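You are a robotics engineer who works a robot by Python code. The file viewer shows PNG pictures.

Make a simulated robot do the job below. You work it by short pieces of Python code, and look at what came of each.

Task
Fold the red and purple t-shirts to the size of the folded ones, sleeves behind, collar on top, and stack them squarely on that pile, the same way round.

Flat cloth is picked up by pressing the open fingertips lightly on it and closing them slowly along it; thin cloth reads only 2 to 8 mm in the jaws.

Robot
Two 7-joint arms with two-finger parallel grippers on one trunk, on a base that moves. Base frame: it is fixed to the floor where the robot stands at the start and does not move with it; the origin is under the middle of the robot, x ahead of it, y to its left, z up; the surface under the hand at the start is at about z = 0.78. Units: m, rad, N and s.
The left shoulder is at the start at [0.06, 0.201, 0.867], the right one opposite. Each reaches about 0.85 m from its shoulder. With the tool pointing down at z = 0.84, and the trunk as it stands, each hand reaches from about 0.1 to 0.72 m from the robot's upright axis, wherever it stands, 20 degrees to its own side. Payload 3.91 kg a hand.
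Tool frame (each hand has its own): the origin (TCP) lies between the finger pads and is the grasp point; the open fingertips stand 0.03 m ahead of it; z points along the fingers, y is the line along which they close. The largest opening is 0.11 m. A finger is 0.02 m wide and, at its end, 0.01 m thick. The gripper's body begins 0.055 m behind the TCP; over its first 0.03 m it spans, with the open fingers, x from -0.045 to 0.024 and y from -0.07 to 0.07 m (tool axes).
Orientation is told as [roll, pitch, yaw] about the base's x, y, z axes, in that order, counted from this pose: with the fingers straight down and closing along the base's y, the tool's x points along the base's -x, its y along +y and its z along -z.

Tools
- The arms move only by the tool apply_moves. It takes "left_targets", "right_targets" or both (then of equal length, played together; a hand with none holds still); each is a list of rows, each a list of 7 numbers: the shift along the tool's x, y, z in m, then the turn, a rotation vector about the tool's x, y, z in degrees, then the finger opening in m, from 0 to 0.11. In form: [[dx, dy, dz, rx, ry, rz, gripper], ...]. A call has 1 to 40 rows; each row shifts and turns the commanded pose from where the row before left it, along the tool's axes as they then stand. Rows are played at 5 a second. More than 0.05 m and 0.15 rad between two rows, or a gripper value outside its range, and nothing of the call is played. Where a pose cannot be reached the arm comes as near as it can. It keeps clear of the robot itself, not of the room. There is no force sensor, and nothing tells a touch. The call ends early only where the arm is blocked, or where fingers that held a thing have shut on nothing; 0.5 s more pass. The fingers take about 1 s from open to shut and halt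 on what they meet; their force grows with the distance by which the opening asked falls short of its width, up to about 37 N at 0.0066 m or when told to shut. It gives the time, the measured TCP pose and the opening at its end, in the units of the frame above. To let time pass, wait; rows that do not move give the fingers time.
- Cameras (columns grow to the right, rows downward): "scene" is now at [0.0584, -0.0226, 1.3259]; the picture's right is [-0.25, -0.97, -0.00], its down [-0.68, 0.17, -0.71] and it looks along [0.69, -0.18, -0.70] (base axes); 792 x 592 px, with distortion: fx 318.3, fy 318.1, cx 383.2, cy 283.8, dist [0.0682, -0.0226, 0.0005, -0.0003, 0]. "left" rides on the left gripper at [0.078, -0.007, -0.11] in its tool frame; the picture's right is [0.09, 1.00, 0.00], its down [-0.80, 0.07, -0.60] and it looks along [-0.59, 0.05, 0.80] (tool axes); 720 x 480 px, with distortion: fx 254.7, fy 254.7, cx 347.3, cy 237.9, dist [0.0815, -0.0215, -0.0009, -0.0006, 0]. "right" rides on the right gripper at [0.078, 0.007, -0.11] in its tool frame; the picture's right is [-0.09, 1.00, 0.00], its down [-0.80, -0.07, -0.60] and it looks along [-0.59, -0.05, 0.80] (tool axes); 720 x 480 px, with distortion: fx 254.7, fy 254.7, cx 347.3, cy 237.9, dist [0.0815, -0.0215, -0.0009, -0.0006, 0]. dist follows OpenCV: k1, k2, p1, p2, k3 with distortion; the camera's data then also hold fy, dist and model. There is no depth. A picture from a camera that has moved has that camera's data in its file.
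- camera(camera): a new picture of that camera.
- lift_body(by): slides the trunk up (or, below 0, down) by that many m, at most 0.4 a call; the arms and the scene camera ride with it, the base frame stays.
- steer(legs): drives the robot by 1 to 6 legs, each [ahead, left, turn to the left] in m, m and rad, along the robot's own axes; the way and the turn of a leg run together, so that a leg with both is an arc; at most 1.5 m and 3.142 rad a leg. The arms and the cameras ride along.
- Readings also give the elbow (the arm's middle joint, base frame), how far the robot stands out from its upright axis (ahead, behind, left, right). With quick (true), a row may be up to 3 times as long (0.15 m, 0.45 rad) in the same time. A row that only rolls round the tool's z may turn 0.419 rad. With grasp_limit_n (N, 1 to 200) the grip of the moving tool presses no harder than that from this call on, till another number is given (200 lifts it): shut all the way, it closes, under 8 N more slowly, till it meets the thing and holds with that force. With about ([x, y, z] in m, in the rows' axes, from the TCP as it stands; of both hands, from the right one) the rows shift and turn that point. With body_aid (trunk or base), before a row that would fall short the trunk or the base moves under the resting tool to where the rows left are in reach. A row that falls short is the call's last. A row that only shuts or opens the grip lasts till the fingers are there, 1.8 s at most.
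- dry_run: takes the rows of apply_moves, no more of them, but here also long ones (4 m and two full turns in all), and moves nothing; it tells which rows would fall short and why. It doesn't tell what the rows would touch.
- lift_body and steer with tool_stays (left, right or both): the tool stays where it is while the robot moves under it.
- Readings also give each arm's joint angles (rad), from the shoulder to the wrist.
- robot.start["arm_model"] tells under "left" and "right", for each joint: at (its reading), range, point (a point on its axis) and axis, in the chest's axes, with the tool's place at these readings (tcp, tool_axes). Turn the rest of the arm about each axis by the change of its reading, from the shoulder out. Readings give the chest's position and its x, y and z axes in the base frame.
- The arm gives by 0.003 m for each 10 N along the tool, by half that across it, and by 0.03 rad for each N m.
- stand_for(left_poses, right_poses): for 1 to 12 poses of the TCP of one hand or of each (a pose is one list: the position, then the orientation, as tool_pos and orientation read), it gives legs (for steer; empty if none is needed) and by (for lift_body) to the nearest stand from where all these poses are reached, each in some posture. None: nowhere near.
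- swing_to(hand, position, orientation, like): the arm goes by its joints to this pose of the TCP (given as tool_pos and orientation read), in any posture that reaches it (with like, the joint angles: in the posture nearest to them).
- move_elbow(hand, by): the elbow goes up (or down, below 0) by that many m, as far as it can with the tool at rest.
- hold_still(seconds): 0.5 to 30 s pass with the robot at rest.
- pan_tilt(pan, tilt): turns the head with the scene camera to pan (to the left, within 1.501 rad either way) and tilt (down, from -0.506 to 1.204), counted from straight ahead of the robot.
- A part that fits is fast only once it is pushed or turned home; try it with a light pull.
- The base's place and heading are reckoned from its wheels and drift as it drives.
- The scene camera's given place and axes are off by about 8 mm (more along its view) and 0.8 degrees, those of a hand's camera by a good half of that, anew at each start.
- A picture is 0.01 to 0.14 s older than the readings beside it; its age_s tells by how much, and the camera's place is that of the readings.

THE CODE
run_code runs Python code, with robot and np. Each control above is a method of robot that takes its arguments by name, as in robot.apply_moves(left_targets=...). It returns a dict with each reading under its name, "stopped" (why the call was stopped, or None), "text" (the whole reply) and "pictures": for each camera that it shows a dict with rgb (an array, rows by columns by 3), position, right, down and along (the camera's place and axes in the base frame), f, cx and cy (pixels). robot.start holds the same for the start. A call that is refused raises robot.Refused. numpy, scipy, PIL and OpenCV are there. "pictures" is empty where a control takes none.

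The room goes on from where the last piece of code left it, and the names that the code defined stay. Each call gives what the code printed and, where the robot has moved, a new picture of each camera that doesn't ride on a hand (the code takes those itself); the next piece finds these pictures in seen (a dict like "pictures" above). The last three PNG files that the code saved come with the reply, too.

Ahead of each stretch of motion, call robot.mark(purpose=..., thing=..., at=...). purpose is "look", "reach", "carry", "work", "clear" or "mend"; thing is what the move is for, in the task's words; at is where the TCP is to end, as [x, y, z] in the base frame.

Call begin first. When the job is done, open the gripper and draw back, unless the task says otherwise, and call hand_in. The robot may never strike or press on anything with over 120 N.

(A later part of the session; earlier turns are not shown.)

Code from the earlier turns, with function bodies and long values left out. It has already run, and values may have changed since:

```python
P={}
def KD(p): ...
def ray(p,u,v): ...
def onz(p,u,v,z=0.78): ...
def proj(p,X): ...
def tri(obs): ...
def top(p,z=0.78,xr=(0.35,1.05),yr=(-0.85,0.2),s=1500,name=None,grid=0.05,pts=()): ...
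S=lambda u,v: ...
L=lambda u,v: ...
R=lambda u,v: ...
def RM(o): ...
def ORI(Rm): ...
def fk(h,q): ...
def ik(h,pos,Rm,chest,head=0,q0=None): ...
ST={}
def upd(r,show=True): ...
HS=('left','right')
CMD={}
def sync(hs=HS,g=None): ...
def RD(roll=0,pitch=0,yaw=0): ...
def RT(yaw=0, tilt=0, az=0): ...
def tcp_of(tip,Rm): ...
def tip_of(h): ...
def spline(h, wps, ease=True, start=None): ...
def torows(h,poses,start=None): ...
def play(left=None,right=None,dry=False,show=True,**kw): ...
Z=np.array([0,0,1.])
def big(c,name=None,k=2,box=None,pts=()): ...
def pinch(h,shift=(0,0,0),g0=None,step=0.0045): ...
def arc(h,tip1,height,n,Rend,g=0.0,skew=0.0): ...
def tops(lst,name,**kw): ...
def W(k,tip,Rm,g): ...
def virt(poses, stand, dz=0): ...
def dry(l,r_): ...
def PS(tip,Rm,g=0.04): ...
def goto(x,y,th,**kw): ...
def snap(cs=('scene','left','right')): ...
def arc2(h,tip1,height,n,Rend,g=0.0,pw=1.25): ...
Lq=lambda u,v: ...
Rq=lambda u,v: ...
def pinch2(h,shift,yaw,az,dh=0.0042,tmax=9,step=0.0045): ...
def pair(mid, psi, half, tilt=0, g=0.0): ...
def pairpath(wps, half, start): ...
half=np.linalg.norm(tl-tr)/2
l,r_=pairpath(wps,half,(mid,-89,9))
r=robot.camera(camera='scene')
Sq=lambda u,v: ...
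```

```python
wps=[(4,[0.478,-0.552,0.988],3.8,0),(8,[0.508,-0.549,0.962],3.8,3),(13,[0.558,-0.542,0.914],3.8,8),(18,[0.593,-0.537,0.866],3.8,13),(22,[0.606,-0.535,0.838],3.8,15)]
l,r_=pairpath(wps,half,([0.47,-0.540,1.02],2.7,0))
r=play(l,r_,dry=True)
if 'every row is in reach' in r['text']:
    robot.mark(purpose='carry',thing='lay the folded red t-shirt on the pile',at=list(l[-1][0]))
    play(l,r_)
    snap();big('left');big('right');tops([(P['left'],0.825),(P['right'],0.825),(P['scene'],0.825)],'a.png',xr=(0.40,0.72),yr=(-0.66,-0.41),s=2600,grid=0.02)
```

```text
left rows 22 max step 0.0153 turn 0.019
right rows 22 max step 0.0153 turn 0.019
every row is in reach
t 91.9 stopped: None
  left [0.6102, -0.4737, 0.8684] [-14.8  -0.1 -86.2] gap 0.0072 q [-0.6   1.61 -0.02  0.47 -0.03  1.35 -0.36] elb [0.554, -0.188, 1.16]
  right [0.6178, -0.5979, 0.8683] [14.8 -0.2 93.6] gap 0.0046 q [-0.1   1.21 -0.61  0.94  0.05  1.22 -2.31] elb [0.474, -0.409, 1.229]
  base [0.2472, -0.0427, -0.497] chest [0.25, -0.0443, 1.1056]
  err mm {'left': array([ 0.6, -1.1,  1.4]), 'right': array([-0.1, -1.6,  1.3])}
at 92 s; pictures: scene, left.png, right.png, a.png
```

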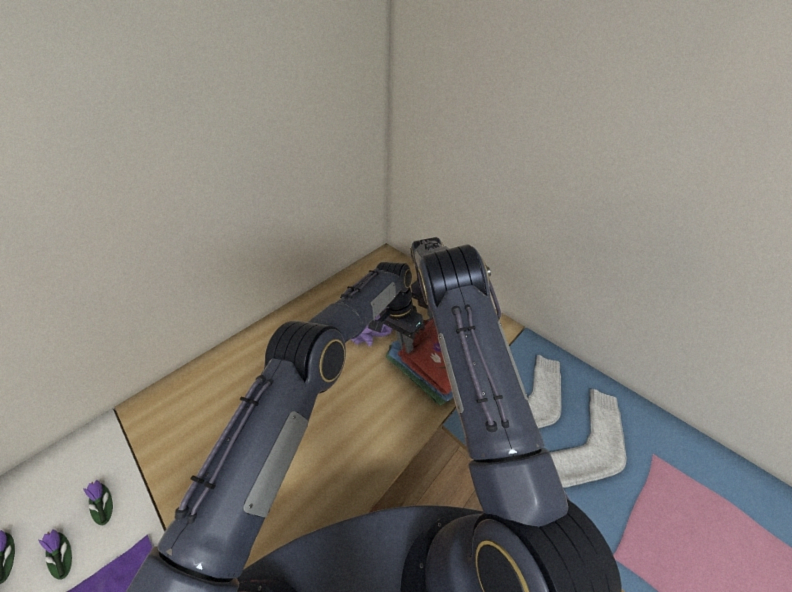

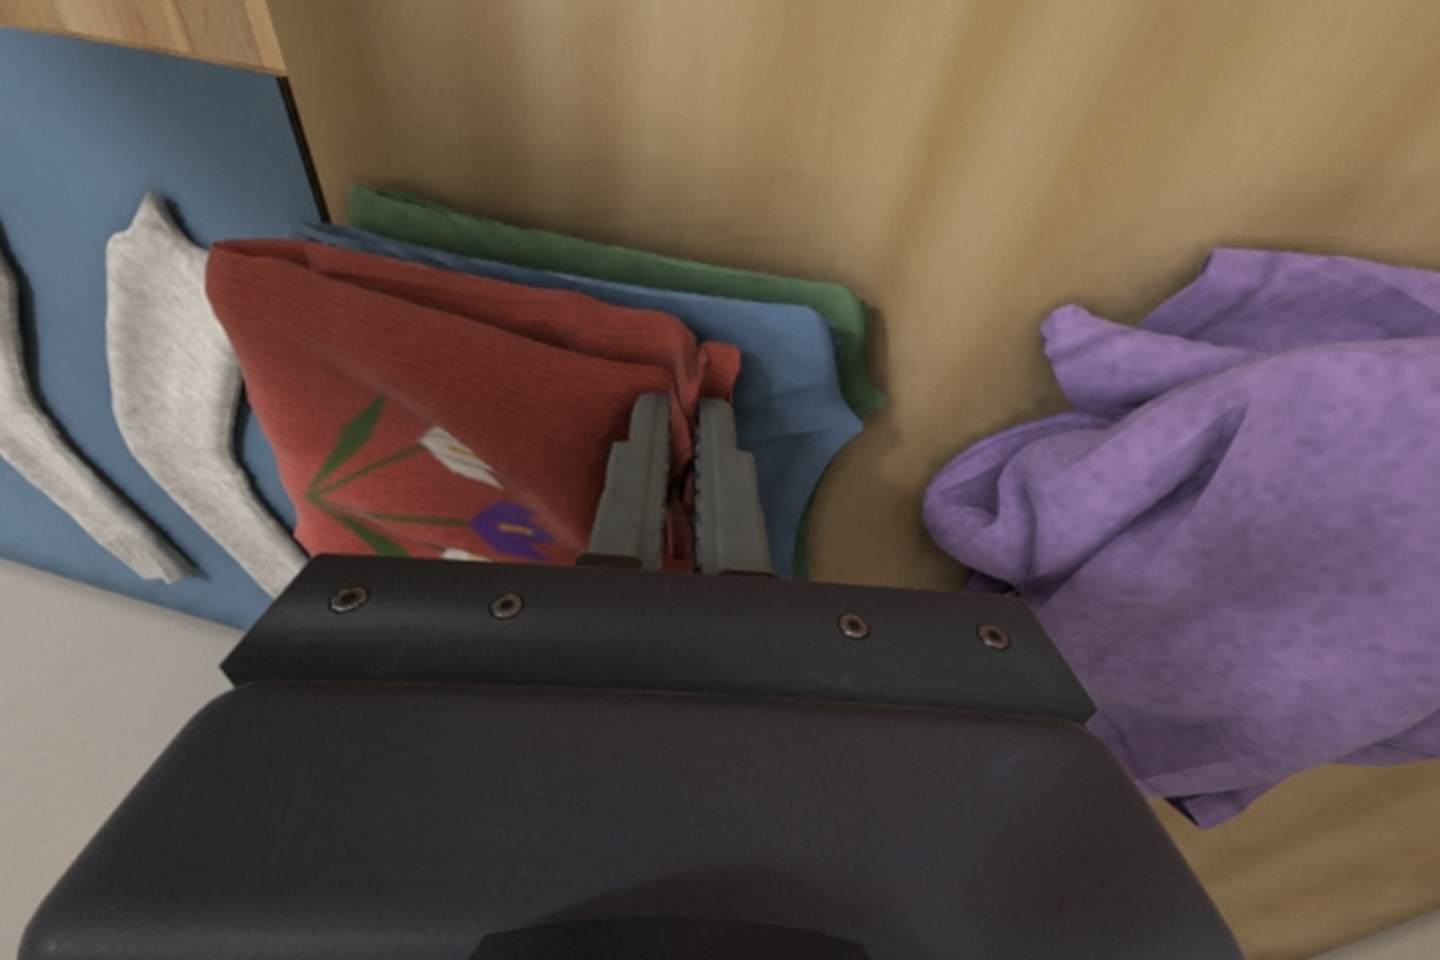

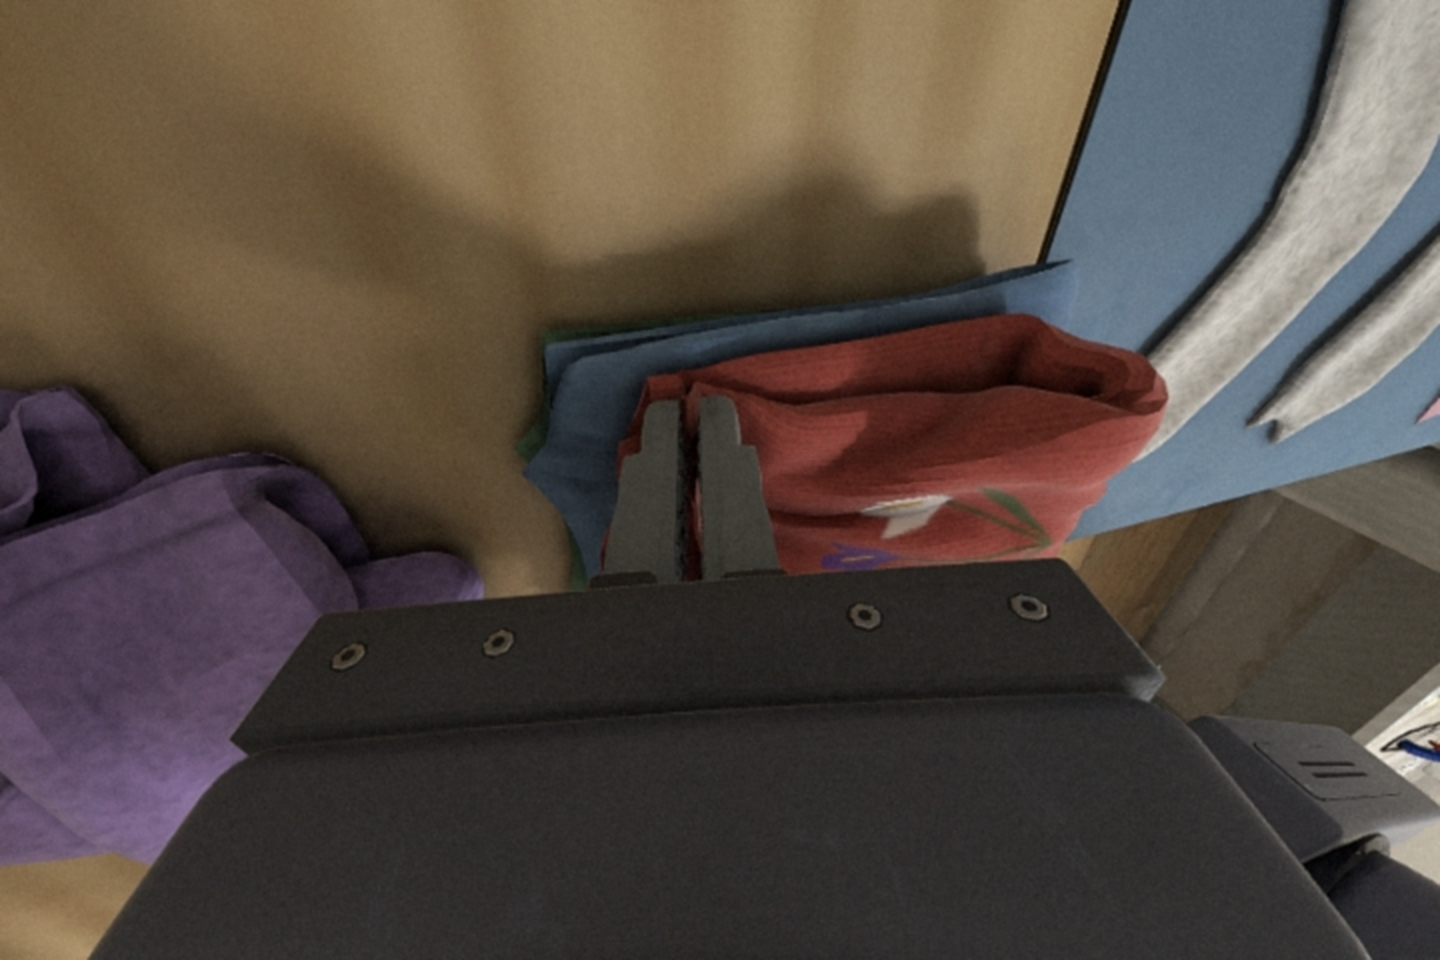

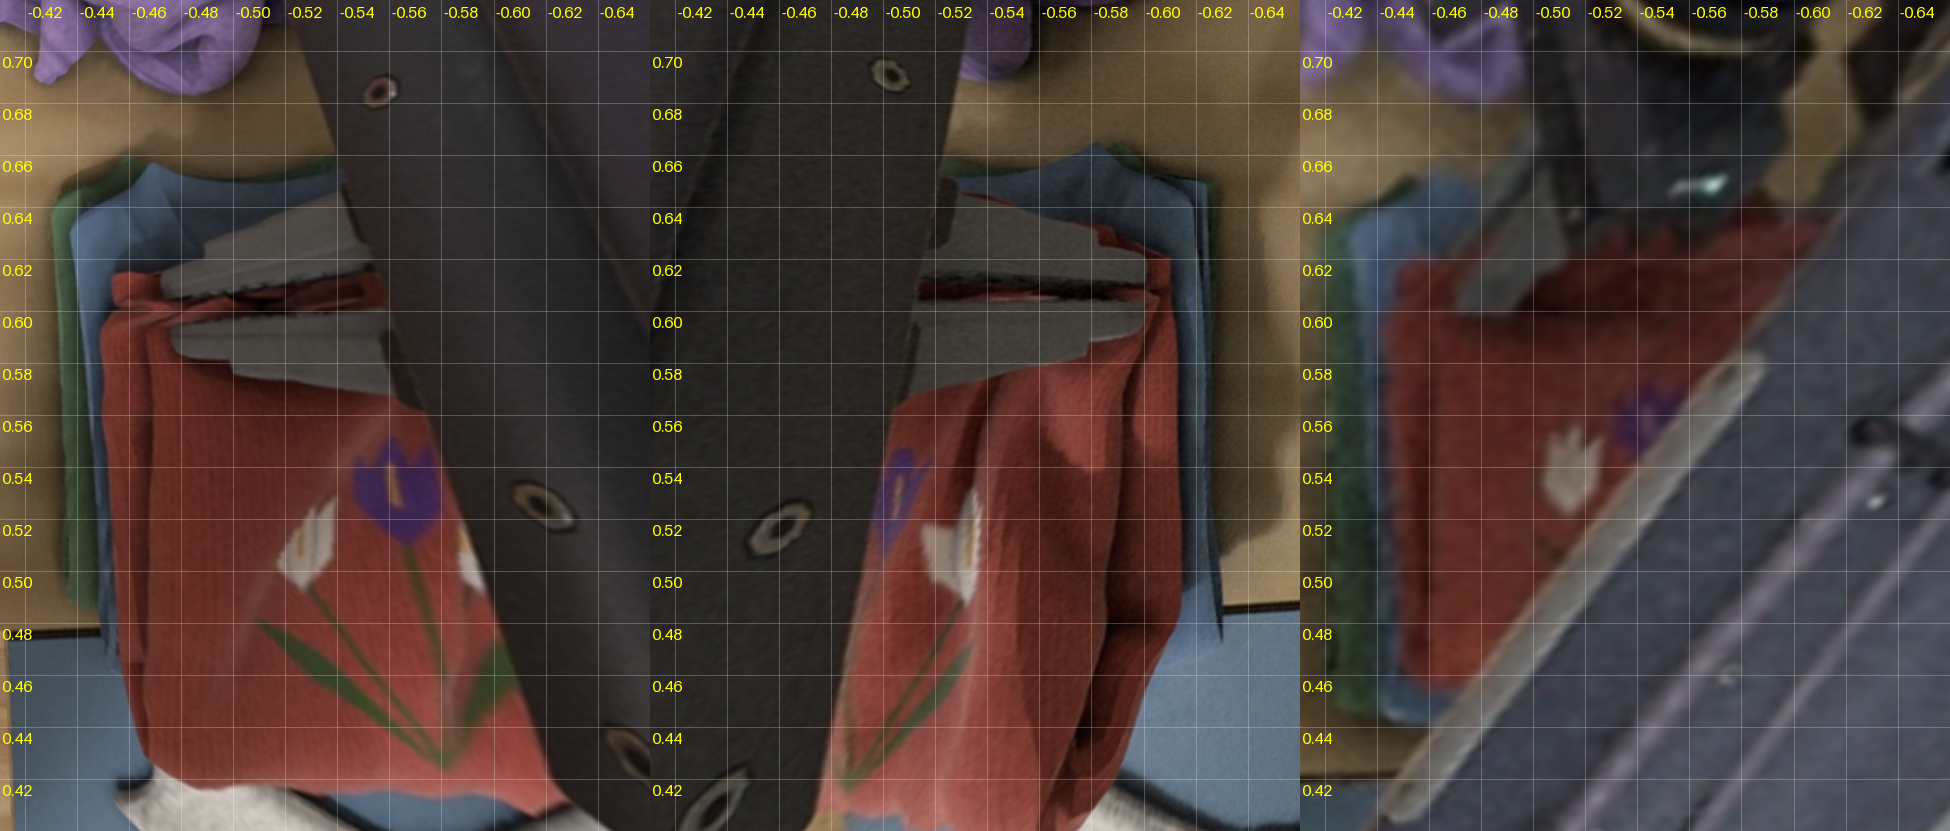

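```python
print('stem',tri([Lq(310,497),Rq(1045,548)]),'purple',tri([Lq(513,528),Rq(855,558)]))
def pp(mid,psi,half,tilt,g,k):
    a,b=pair(mid,psi,half,tilt,g);return (k,*a),(k,*b)
ws=[pp([0.607,-0.535,0.828],3.8,half,11,0.0,2),pp([0.612,-0.5347,0.827],3.8,half,9,0.018,4),pp([0.626,-0.534,0.826],3.8,half,5,0.044,8),pp([0.662,-0.5315,0.828],3.8,half,2,0.046,13),pp([0.662,-0.531,0.90],3.8,half,0,0.046,18)]
l=spline('left',[w[0] for w in ws]);r_=spline('right',[w[1] for w in ws])
r=play(l,r_,dry=True)
if 'every row is in reach' in r['text']:
    robot.mark(purpose='clear',thing='red t-shirt on the pile',at=list(l[-1][0]))
    play(l,r_)
    snap();big('left');big('right');tops([(P['left'],0.83),(P['right'],0.83),(P['scene'],0.83)],'a.png',xr=(0.40,0.72),yr=(-0.66,-0.41),s=2600,grid=0.02)
```

```text
stem (array([ 0.4771, -0.5337,  0.8634]), [0.0008, 0.0008]) purple (array([ 0.5483, -0.5335,  0.8495]), [0.0001, 0.0001])
left rows 18 max step 0.0211 turn 0.035
right rows 18 max step 0.0211 turn 0.035
every row is in reach
t 101.1 stopped: None
  left [0.6577, -0.4685, 0.9314] [  0.1  -0.2 -86.2] gap 0.0445 q [-0.66  1.48 -0.14  0.53 -0.15  1.34 -0.32] elb [0.541, -0.183, 1.207]
  right [0.6657, -0.594, 0.9314] [ 0.   0.1 93.8] gap 0.0467 q [-0.12  1.06 -0.54  0.97  0.13  1.12 -2.34] elb [0.449, -0.409, 1.274]
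  base [0.2472, -0.0427, -0.497] chest [0.2501, -0.0444, 1.1065]
  err mm {'left': array([-0.2,  0.6,  1.4]), 'right': array([-0.4, -1.1,  1.4])}
at 101 s; pictures: scene, left.png, right.png, a.png
```

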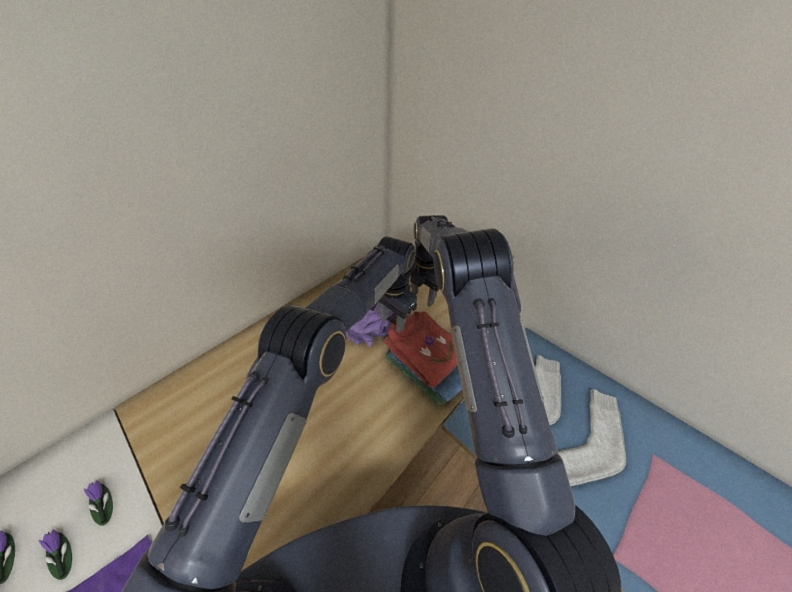

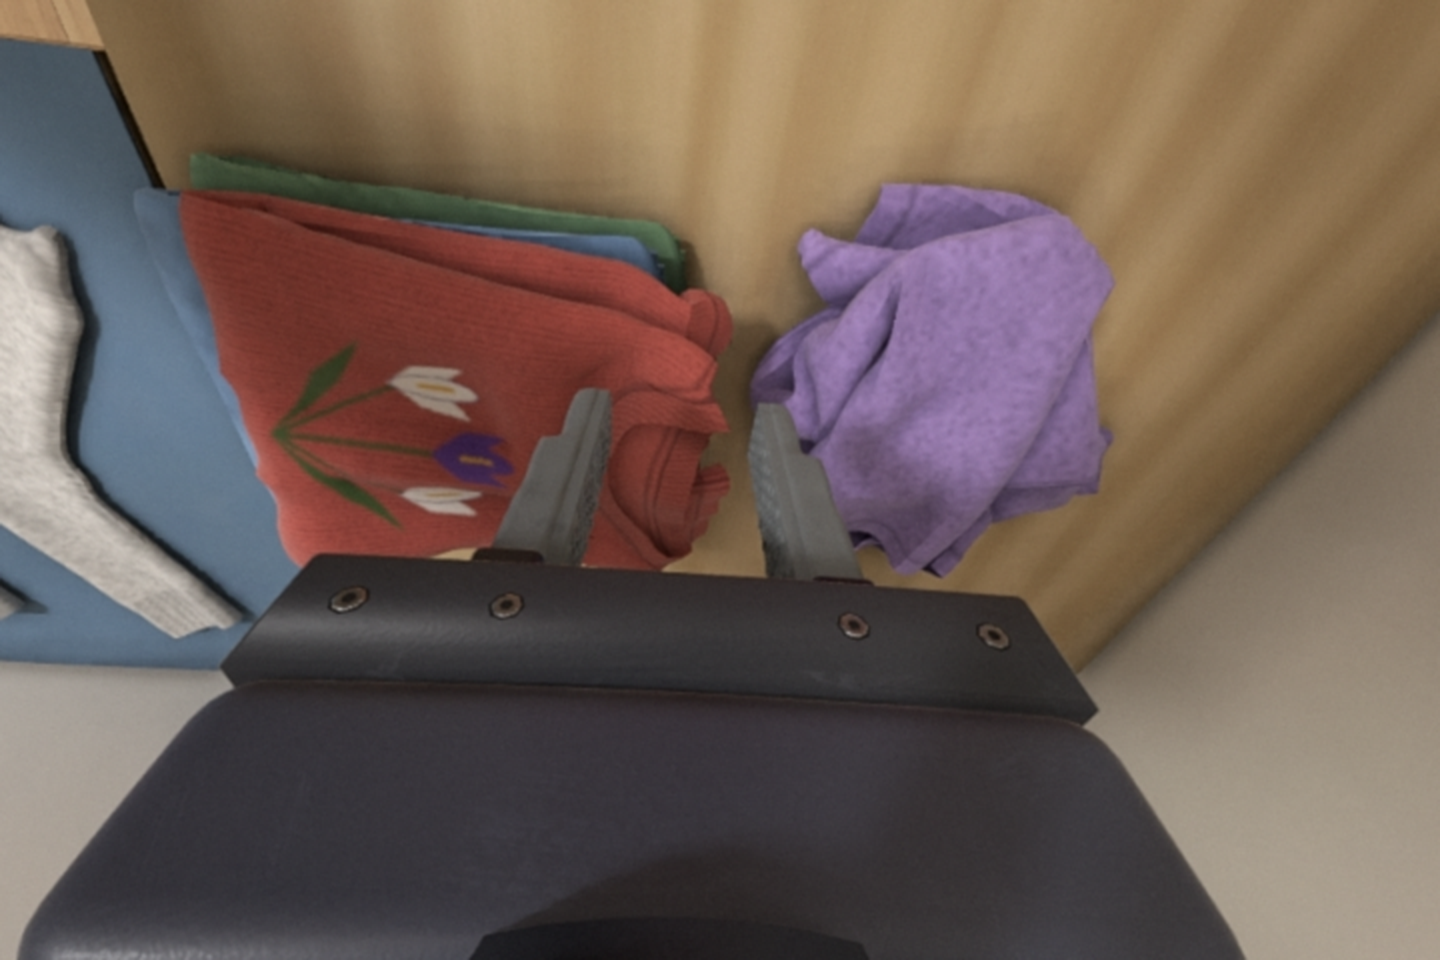

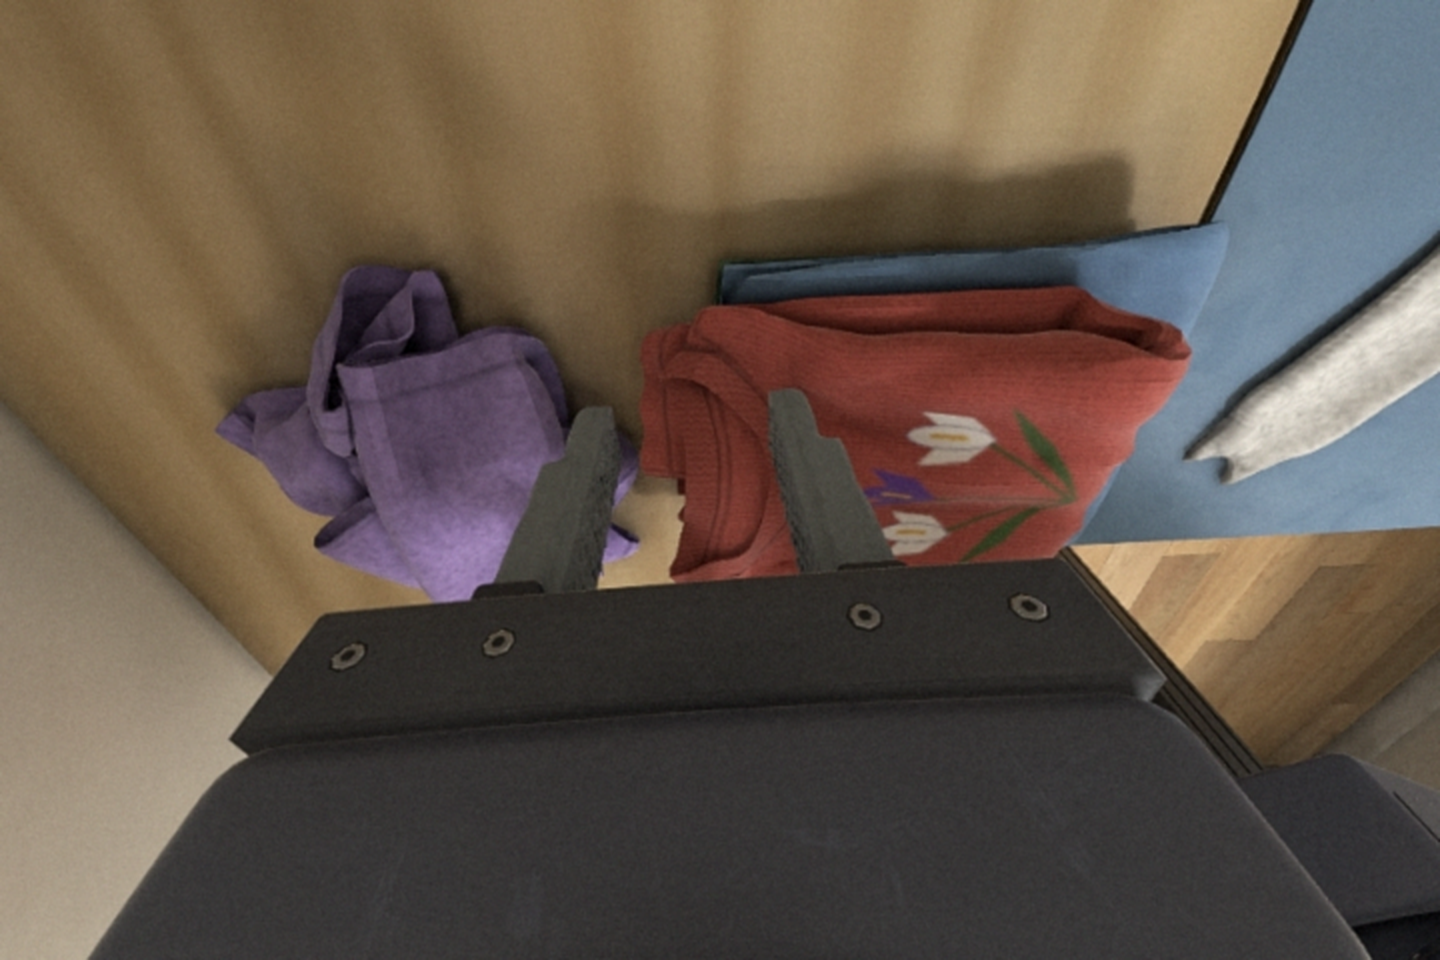

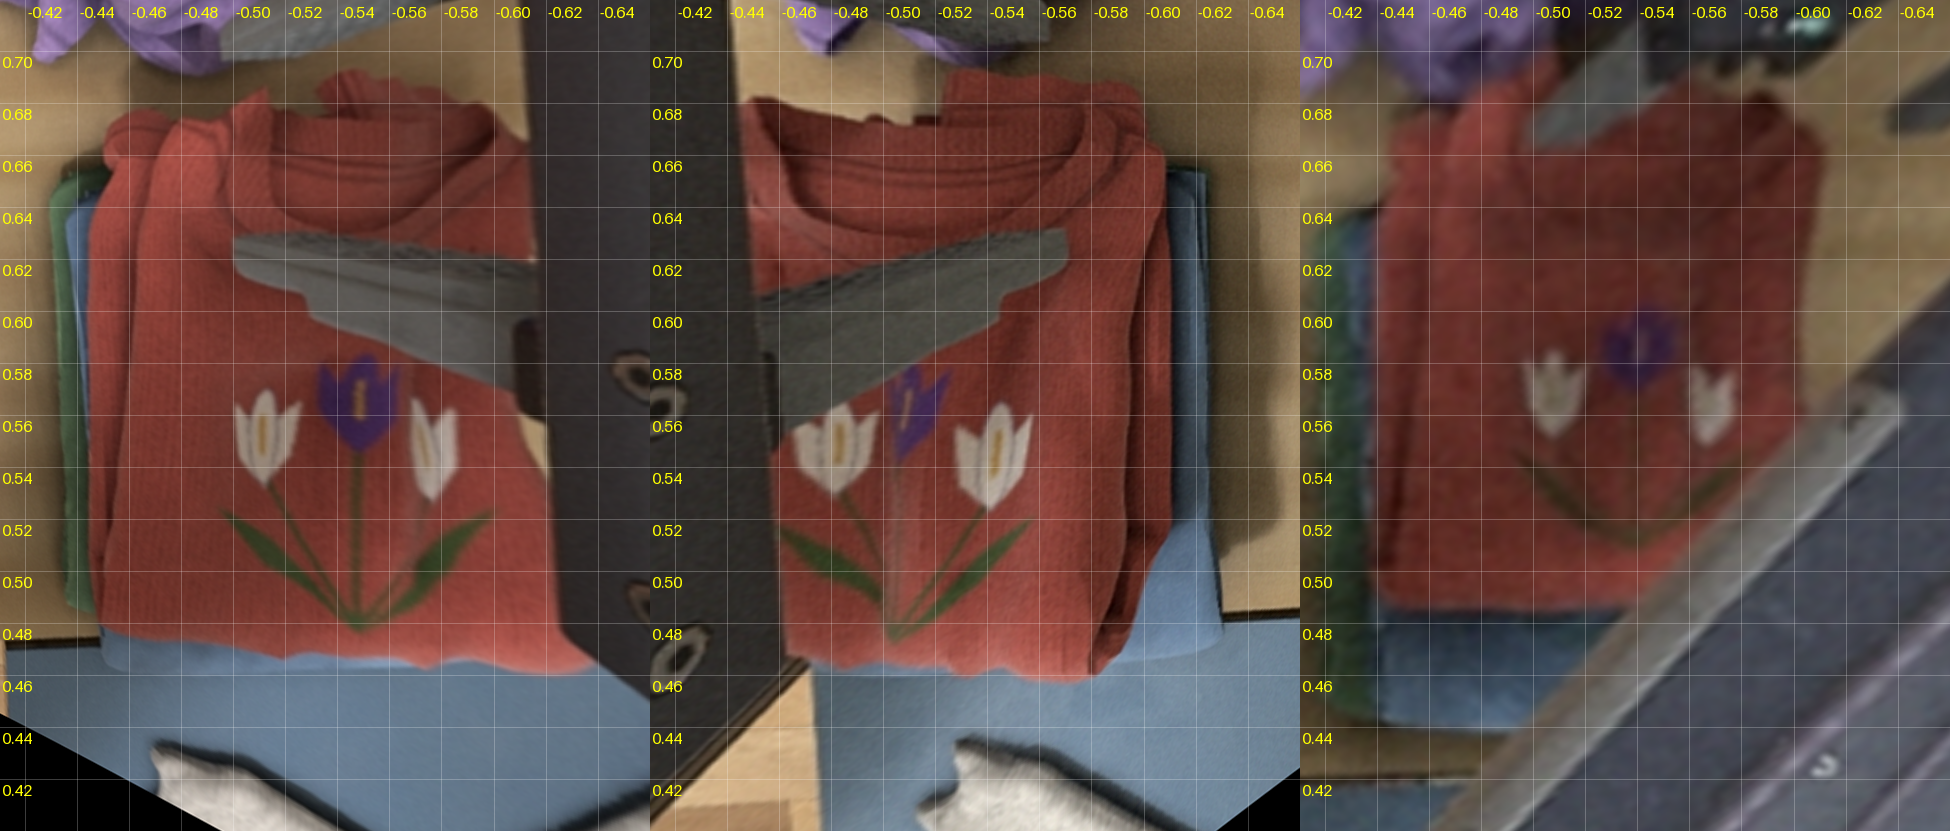

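```python
P6=dict(P)
print('stem',tri([Lq(277,434),Rq(1073,498)]),'neck R',tri([Lq(668,565),Rq(665,375)]),'neck L',tri([Lq(726,430),Rq(672,577)]))
def RO(yaw,tilt,az): return RT(yaw,tilt,az)
RL5=RT(3.8-90,7,3.8-90);RR5=RT(3.8+90,7,3.8+90)
gl=np.array([0.503,-0.478,0]);gr=np.array([0.510,-0.576,0])
l=spline('left',[W(7,gl+[0.02,0.005,0.895],RL5,0.06),W(10,gl+Z*0.862,RL5,0.06),W(15,gl+Z*0.827,RL5,0.06)])
r_=spline('right',[W(7,gr+[0.02,-0.005,0.895],RR5,0.06),W(10,gr+Z*0.862,RR5,0.06),W(15,gr+Z*0.827,RR5,0.06)])
r=play(l,r_,dry=True)
if 'every row is in reach' in r['text']:
    robot.mark(purpose='mend',thing='red t-shirt, to square it on the pile',at=list(l[-1][0]))
    play(l,r_)
    snap();big('left');big('right')
```

```text
stem (array([ 0.5002, -0.5273,  0.8572]), [0.0009, 0.0009]) neck R (array([ 0.6722, -0.5877,  0.8494]), [0.0049, 0.0049]) neck L (array([ 0.6783, -0.4899,  0.8678]), [0.0001, 0.0001])
left rows 15 max step 0.027 turn 0.017
right rows 15 max step 0.0272 turn 0.017
every row is in reach
t 104.4 stopped: None
  left [0.5032, -0.4743, 0.8613] [  0.4  -7.3 -86.1] gap 0.0585 q [-0.91  1.42 -0.14  1.05 -0.1   0.82 -0.06] elb [0.466, -0.194, 1.247]
  right [0.5104, -0.5816, 0.8602] [-0.4 -6.9 93.8] gap 0.0597 q [ 0.05  0.87 -0.5   1.52  0.18  0.78 -2.63] elb [0.389, -0.448, 1.307]
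  base [0.2472, -0.0427, -0.497] chest [0.2488, -0.0439, 1.1069]
  err mm {'left': array([0.4, 0.1, 4.5]), 'right': array([ 0.2, -2. ,  3.4])}
at 104 s; pictures: scene, left.png, right.png
```

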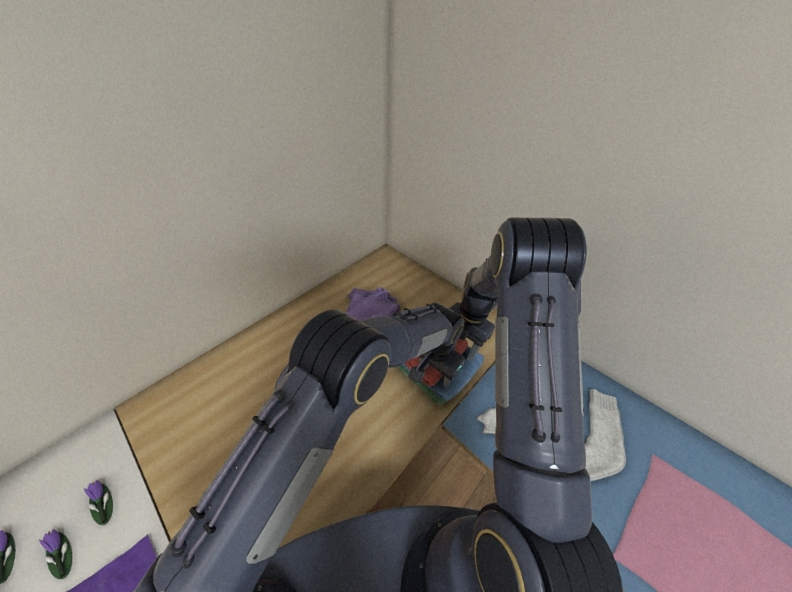

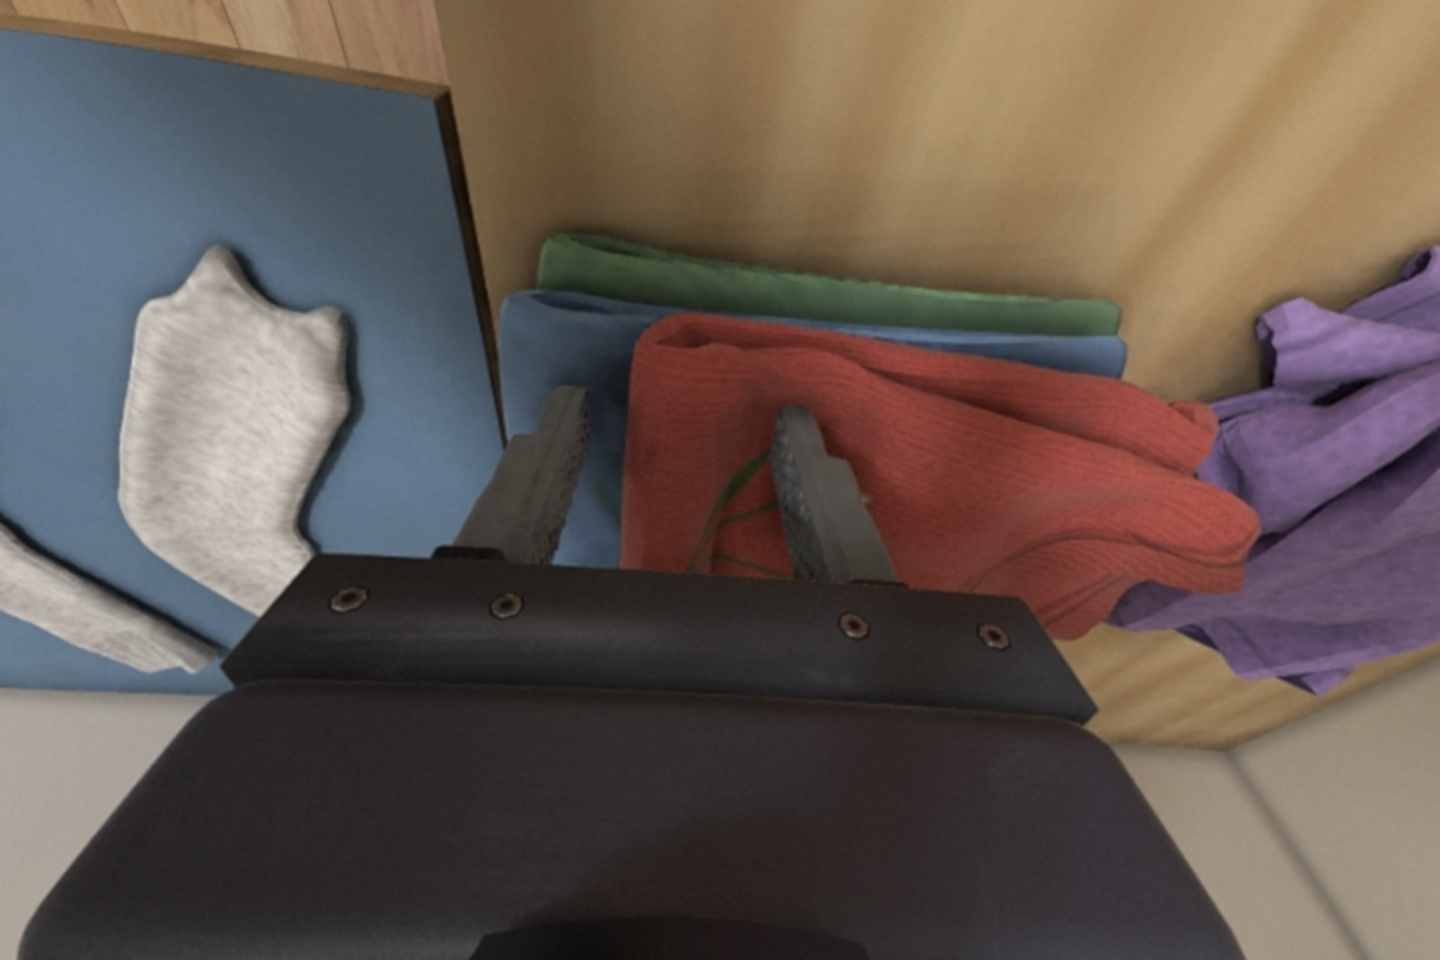

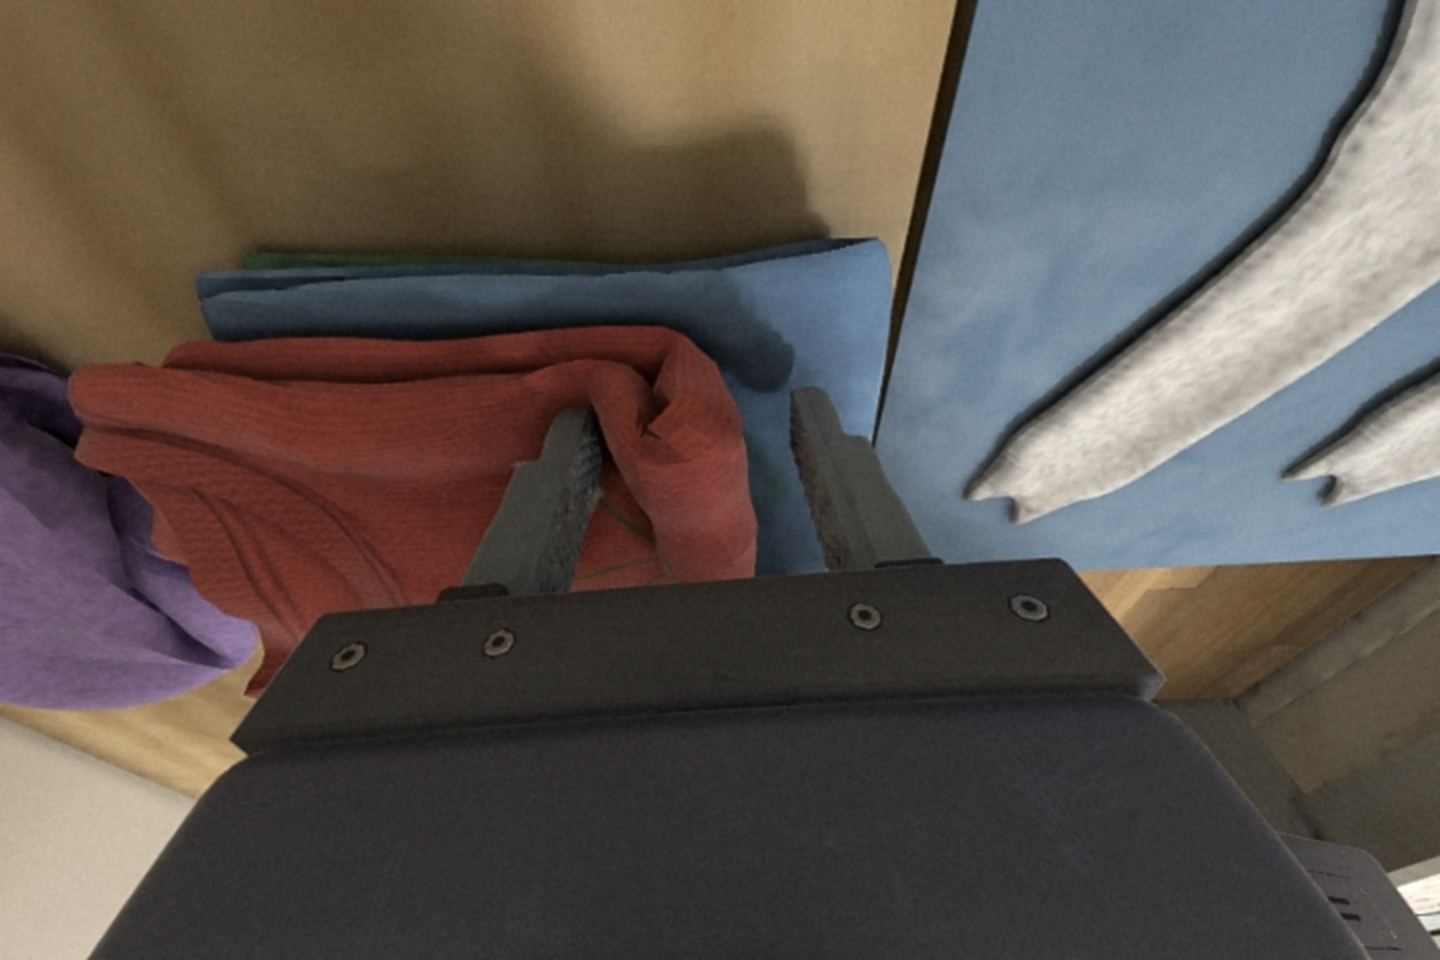

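```python
def rel(h,wl):
    p,Rm,g=CMD[h];return spline(h,[(k,p+np.array(d),Rm,gg) for k,d,gg in wl])
l=rel('left',[(2,[0,0,0.004],0.06),(11,[-0.002,-0.004,0.004],0.012),(13,[-0.002,-0.005,0.004],0.0),(14,[-0.002,-0.005,0.004],0.0)])
r_=rel('right',[(2,[0,0,0.003],0.06),(11,[-0.003,-0.004,0.003],0.012),(13,[-0.003,-0.005,0.003],0.0),(14,[-0.003,-0.005,0.003],0.0)])
play(l,r_)
snap();big('left');big('right');tops([(P['left'],0.82),(P['right'],0.82)],'a.png',xr=(0.40,0.72),yr=(-0.66,-0.41),s=3000,grid=0.02)
```

```text
t 114.0 stopped: None
  left [0.5012, -0.4789, 0.8628] [  0.4  -7.2 -86.2] gap 0.0084 q [-0.92  1.43 -0.14  1.02 -0.1   0.85 -0.06] elb [0.464, -0.196, 1.243]
  right [0.5072, -0.5856, 0.8626] [-0.3 -7.  93.9] gap 0.0084 q [ 0.06  0.87 -0.49  1.51  0.17  0.8  -2.63] elb [0.386, -0.45, 1.307]
  base [0.2472, -0.0427, -0.497] chest [0.2491, -0.0438, 1.1066]
  err mm {'left': array([0.4, 0.5, 2. ]), 'right': array([-0. , -1. ,  2.8])}
at 115 s; pictures: scene, left.png, right.png, a.png
```

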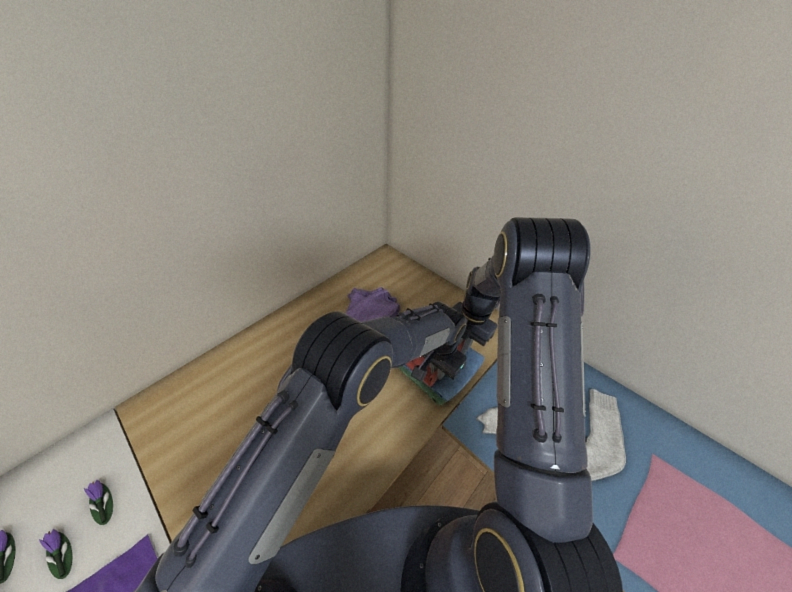

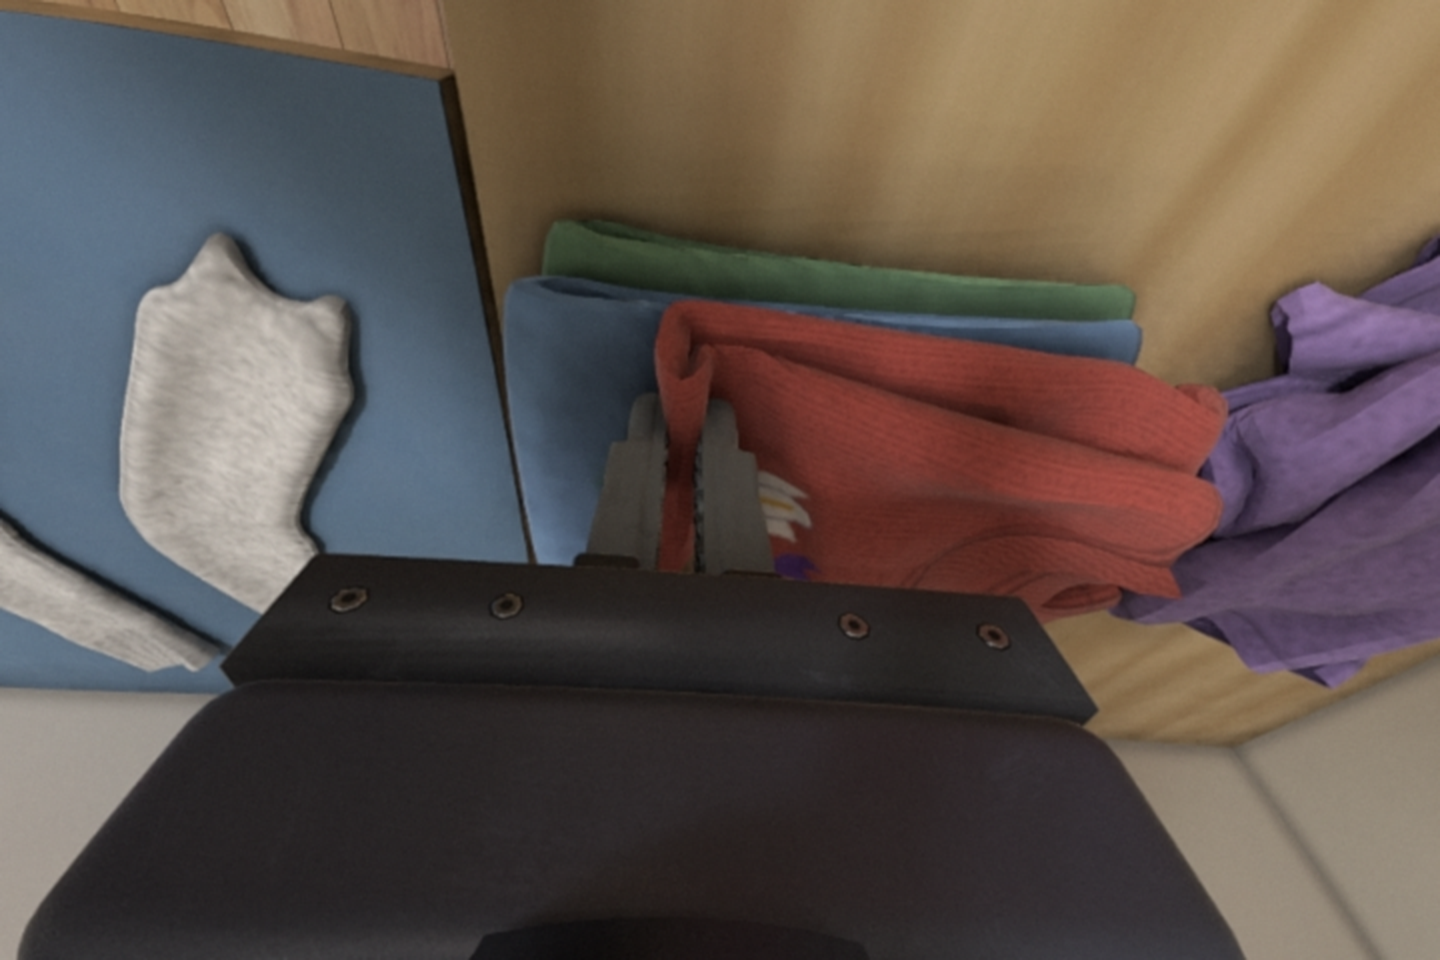

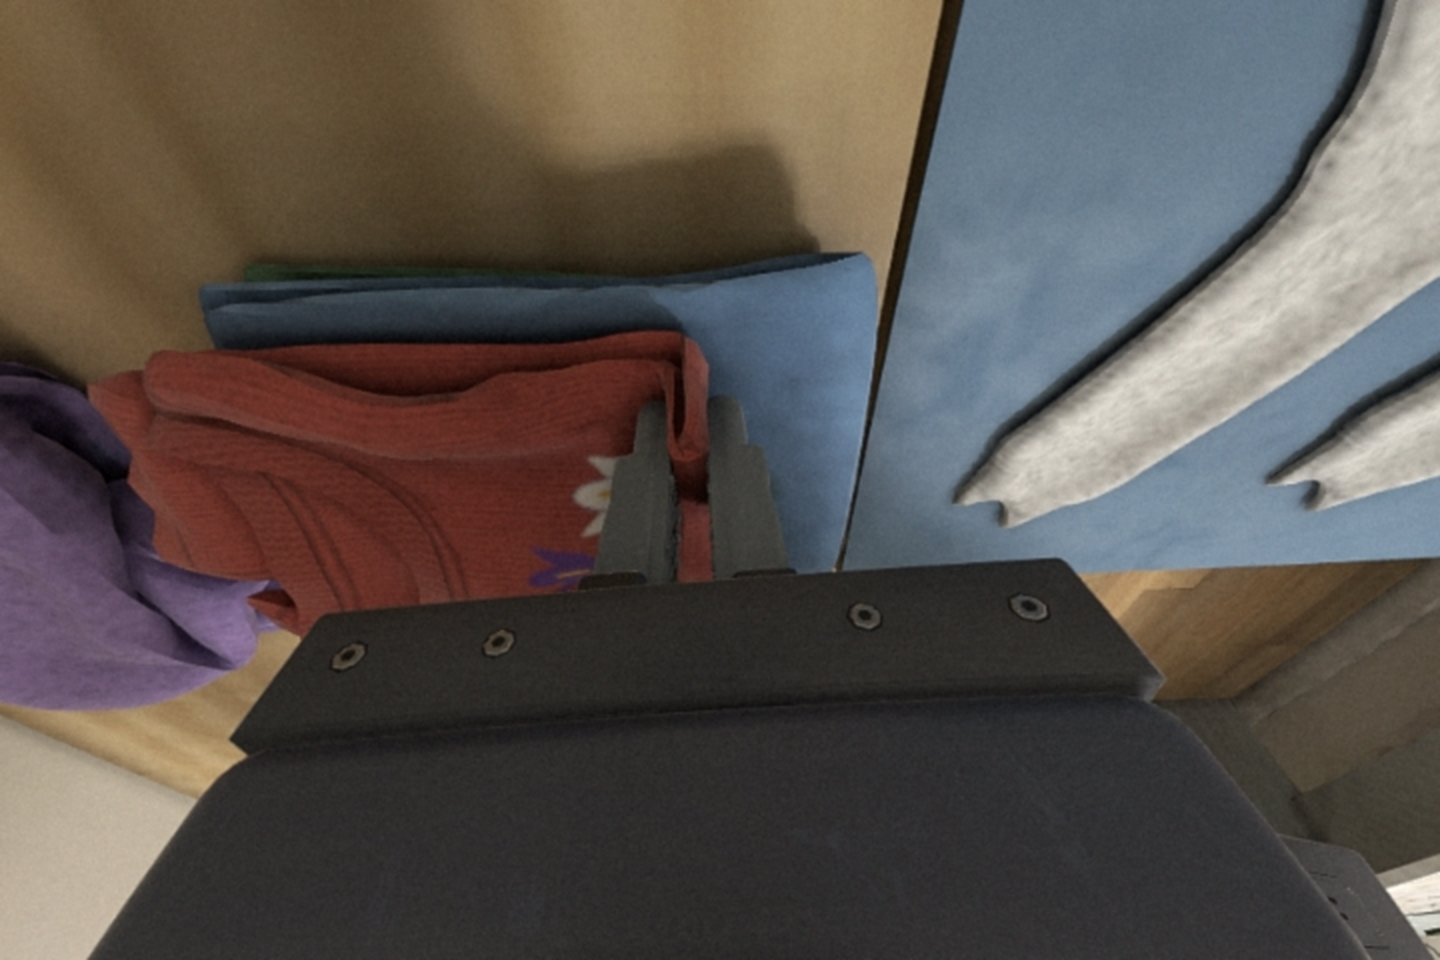

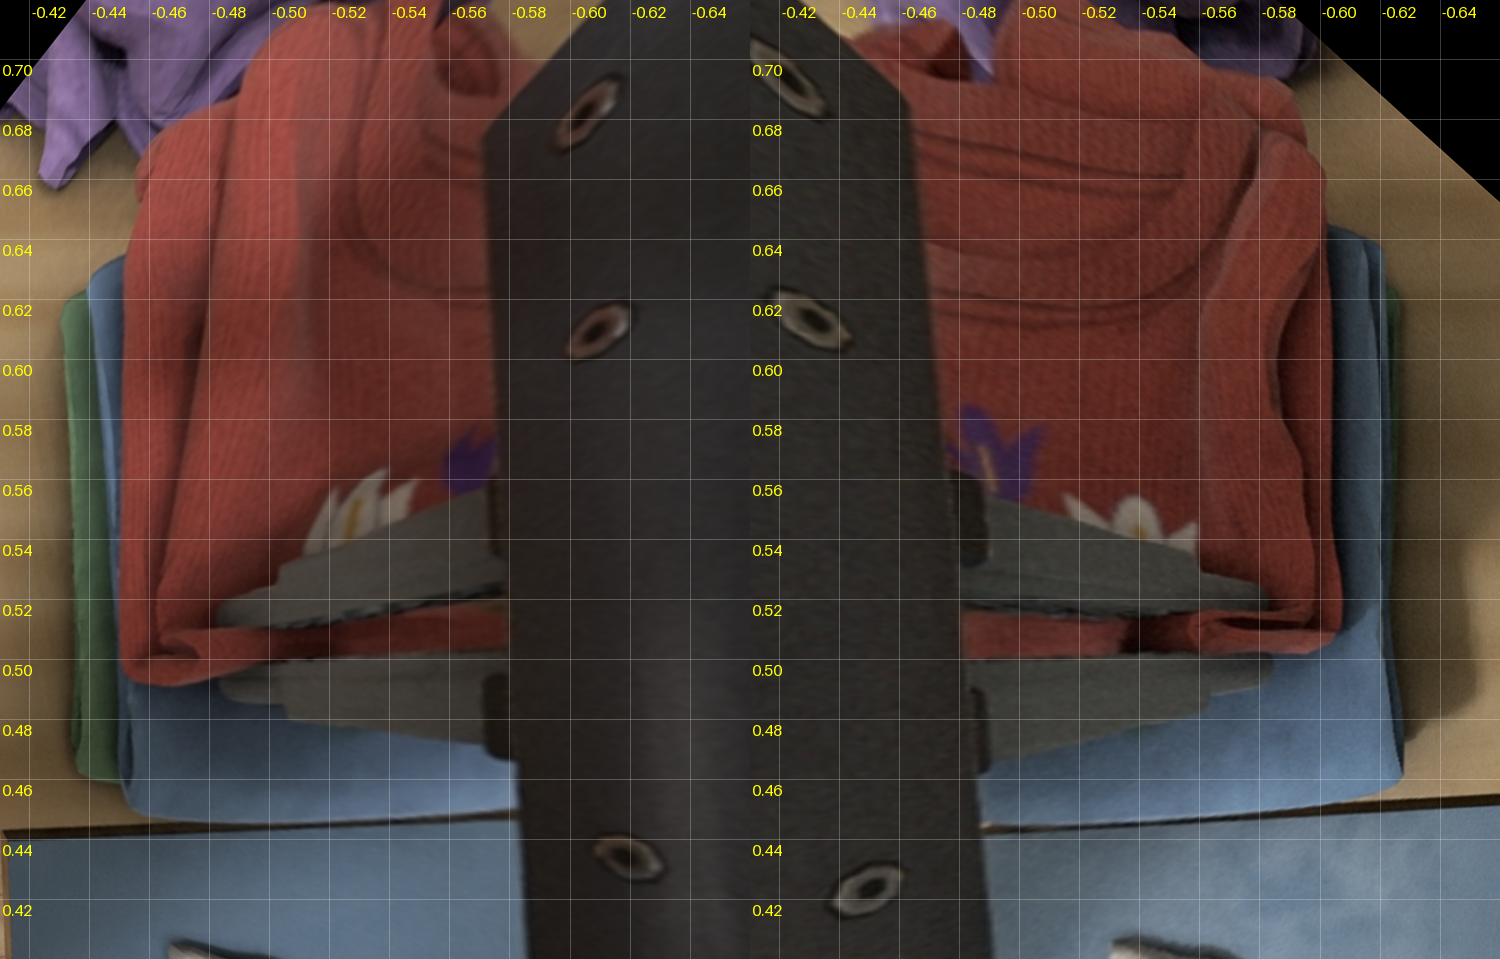

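```python
print({h:(CMD[h][0],CMD[h][2],ST[h+'_tool_pos']) for h in HS})
robot.mark(purpose='mend',thing='red t-shirt, to square it on the pile',at=list(CMD['left'][0]+[-0.025,-0.009,0]))
l=rel('left',[(2,[-0.002,-0.001,0.005],0.0),(7,[-0.024,-0.009,0.005],0.0)])
r_=rel('right',[(2,[-0.002,-0.001,0.006],0.0),(7,[-0.026,-0.010,0.006],0.0)])
play(l,r_)
snap();big('left');big('right');tops([(P['left'],0.825),(P['right'],0.825)],'a.png',xr=(0.40,0.72),yr=(-0.66,-0.41),s=3000,grid=0.02)
```

```text
{'left': (array([ 0.5008, -0.4794,  0.8608]), 0.0, [0.5012, -0.4789, 0.8628]), 'right': (array([ 0.5072, -0.5846,  0.8598]), 0.0, [0.5072, -0.5856, 0.8626])}
t 116.7 stopped: None
  left [0.4765, -0.4882, 0.8662] [  0.3  -7.1 -86.3] gap 0.0084 q [-0.96  1.44 -0.14  0.99 -0.09  0.87 -0.02] elb [0.449, -0.2, 1.241]
  right [0.4811, -0.5957, 0.8672] [-0.2 -7.  93.8] gap 0.008 q [ 0.1   0.82 -0.49  1.55  0.15  0.78 -2.68] elb [0.37, -0.456, 1.315]
  base [0.2472, -0.0427, -0.497] chest [0.2492, -0.0445, 1.1065]
  err mm {'left': array([-0.3,  0.2,  0.4]), 'right': array([-0.1, -1.1,  1.4])}
at 117 s; pictures: scene, left.png, right.png, a.png
```

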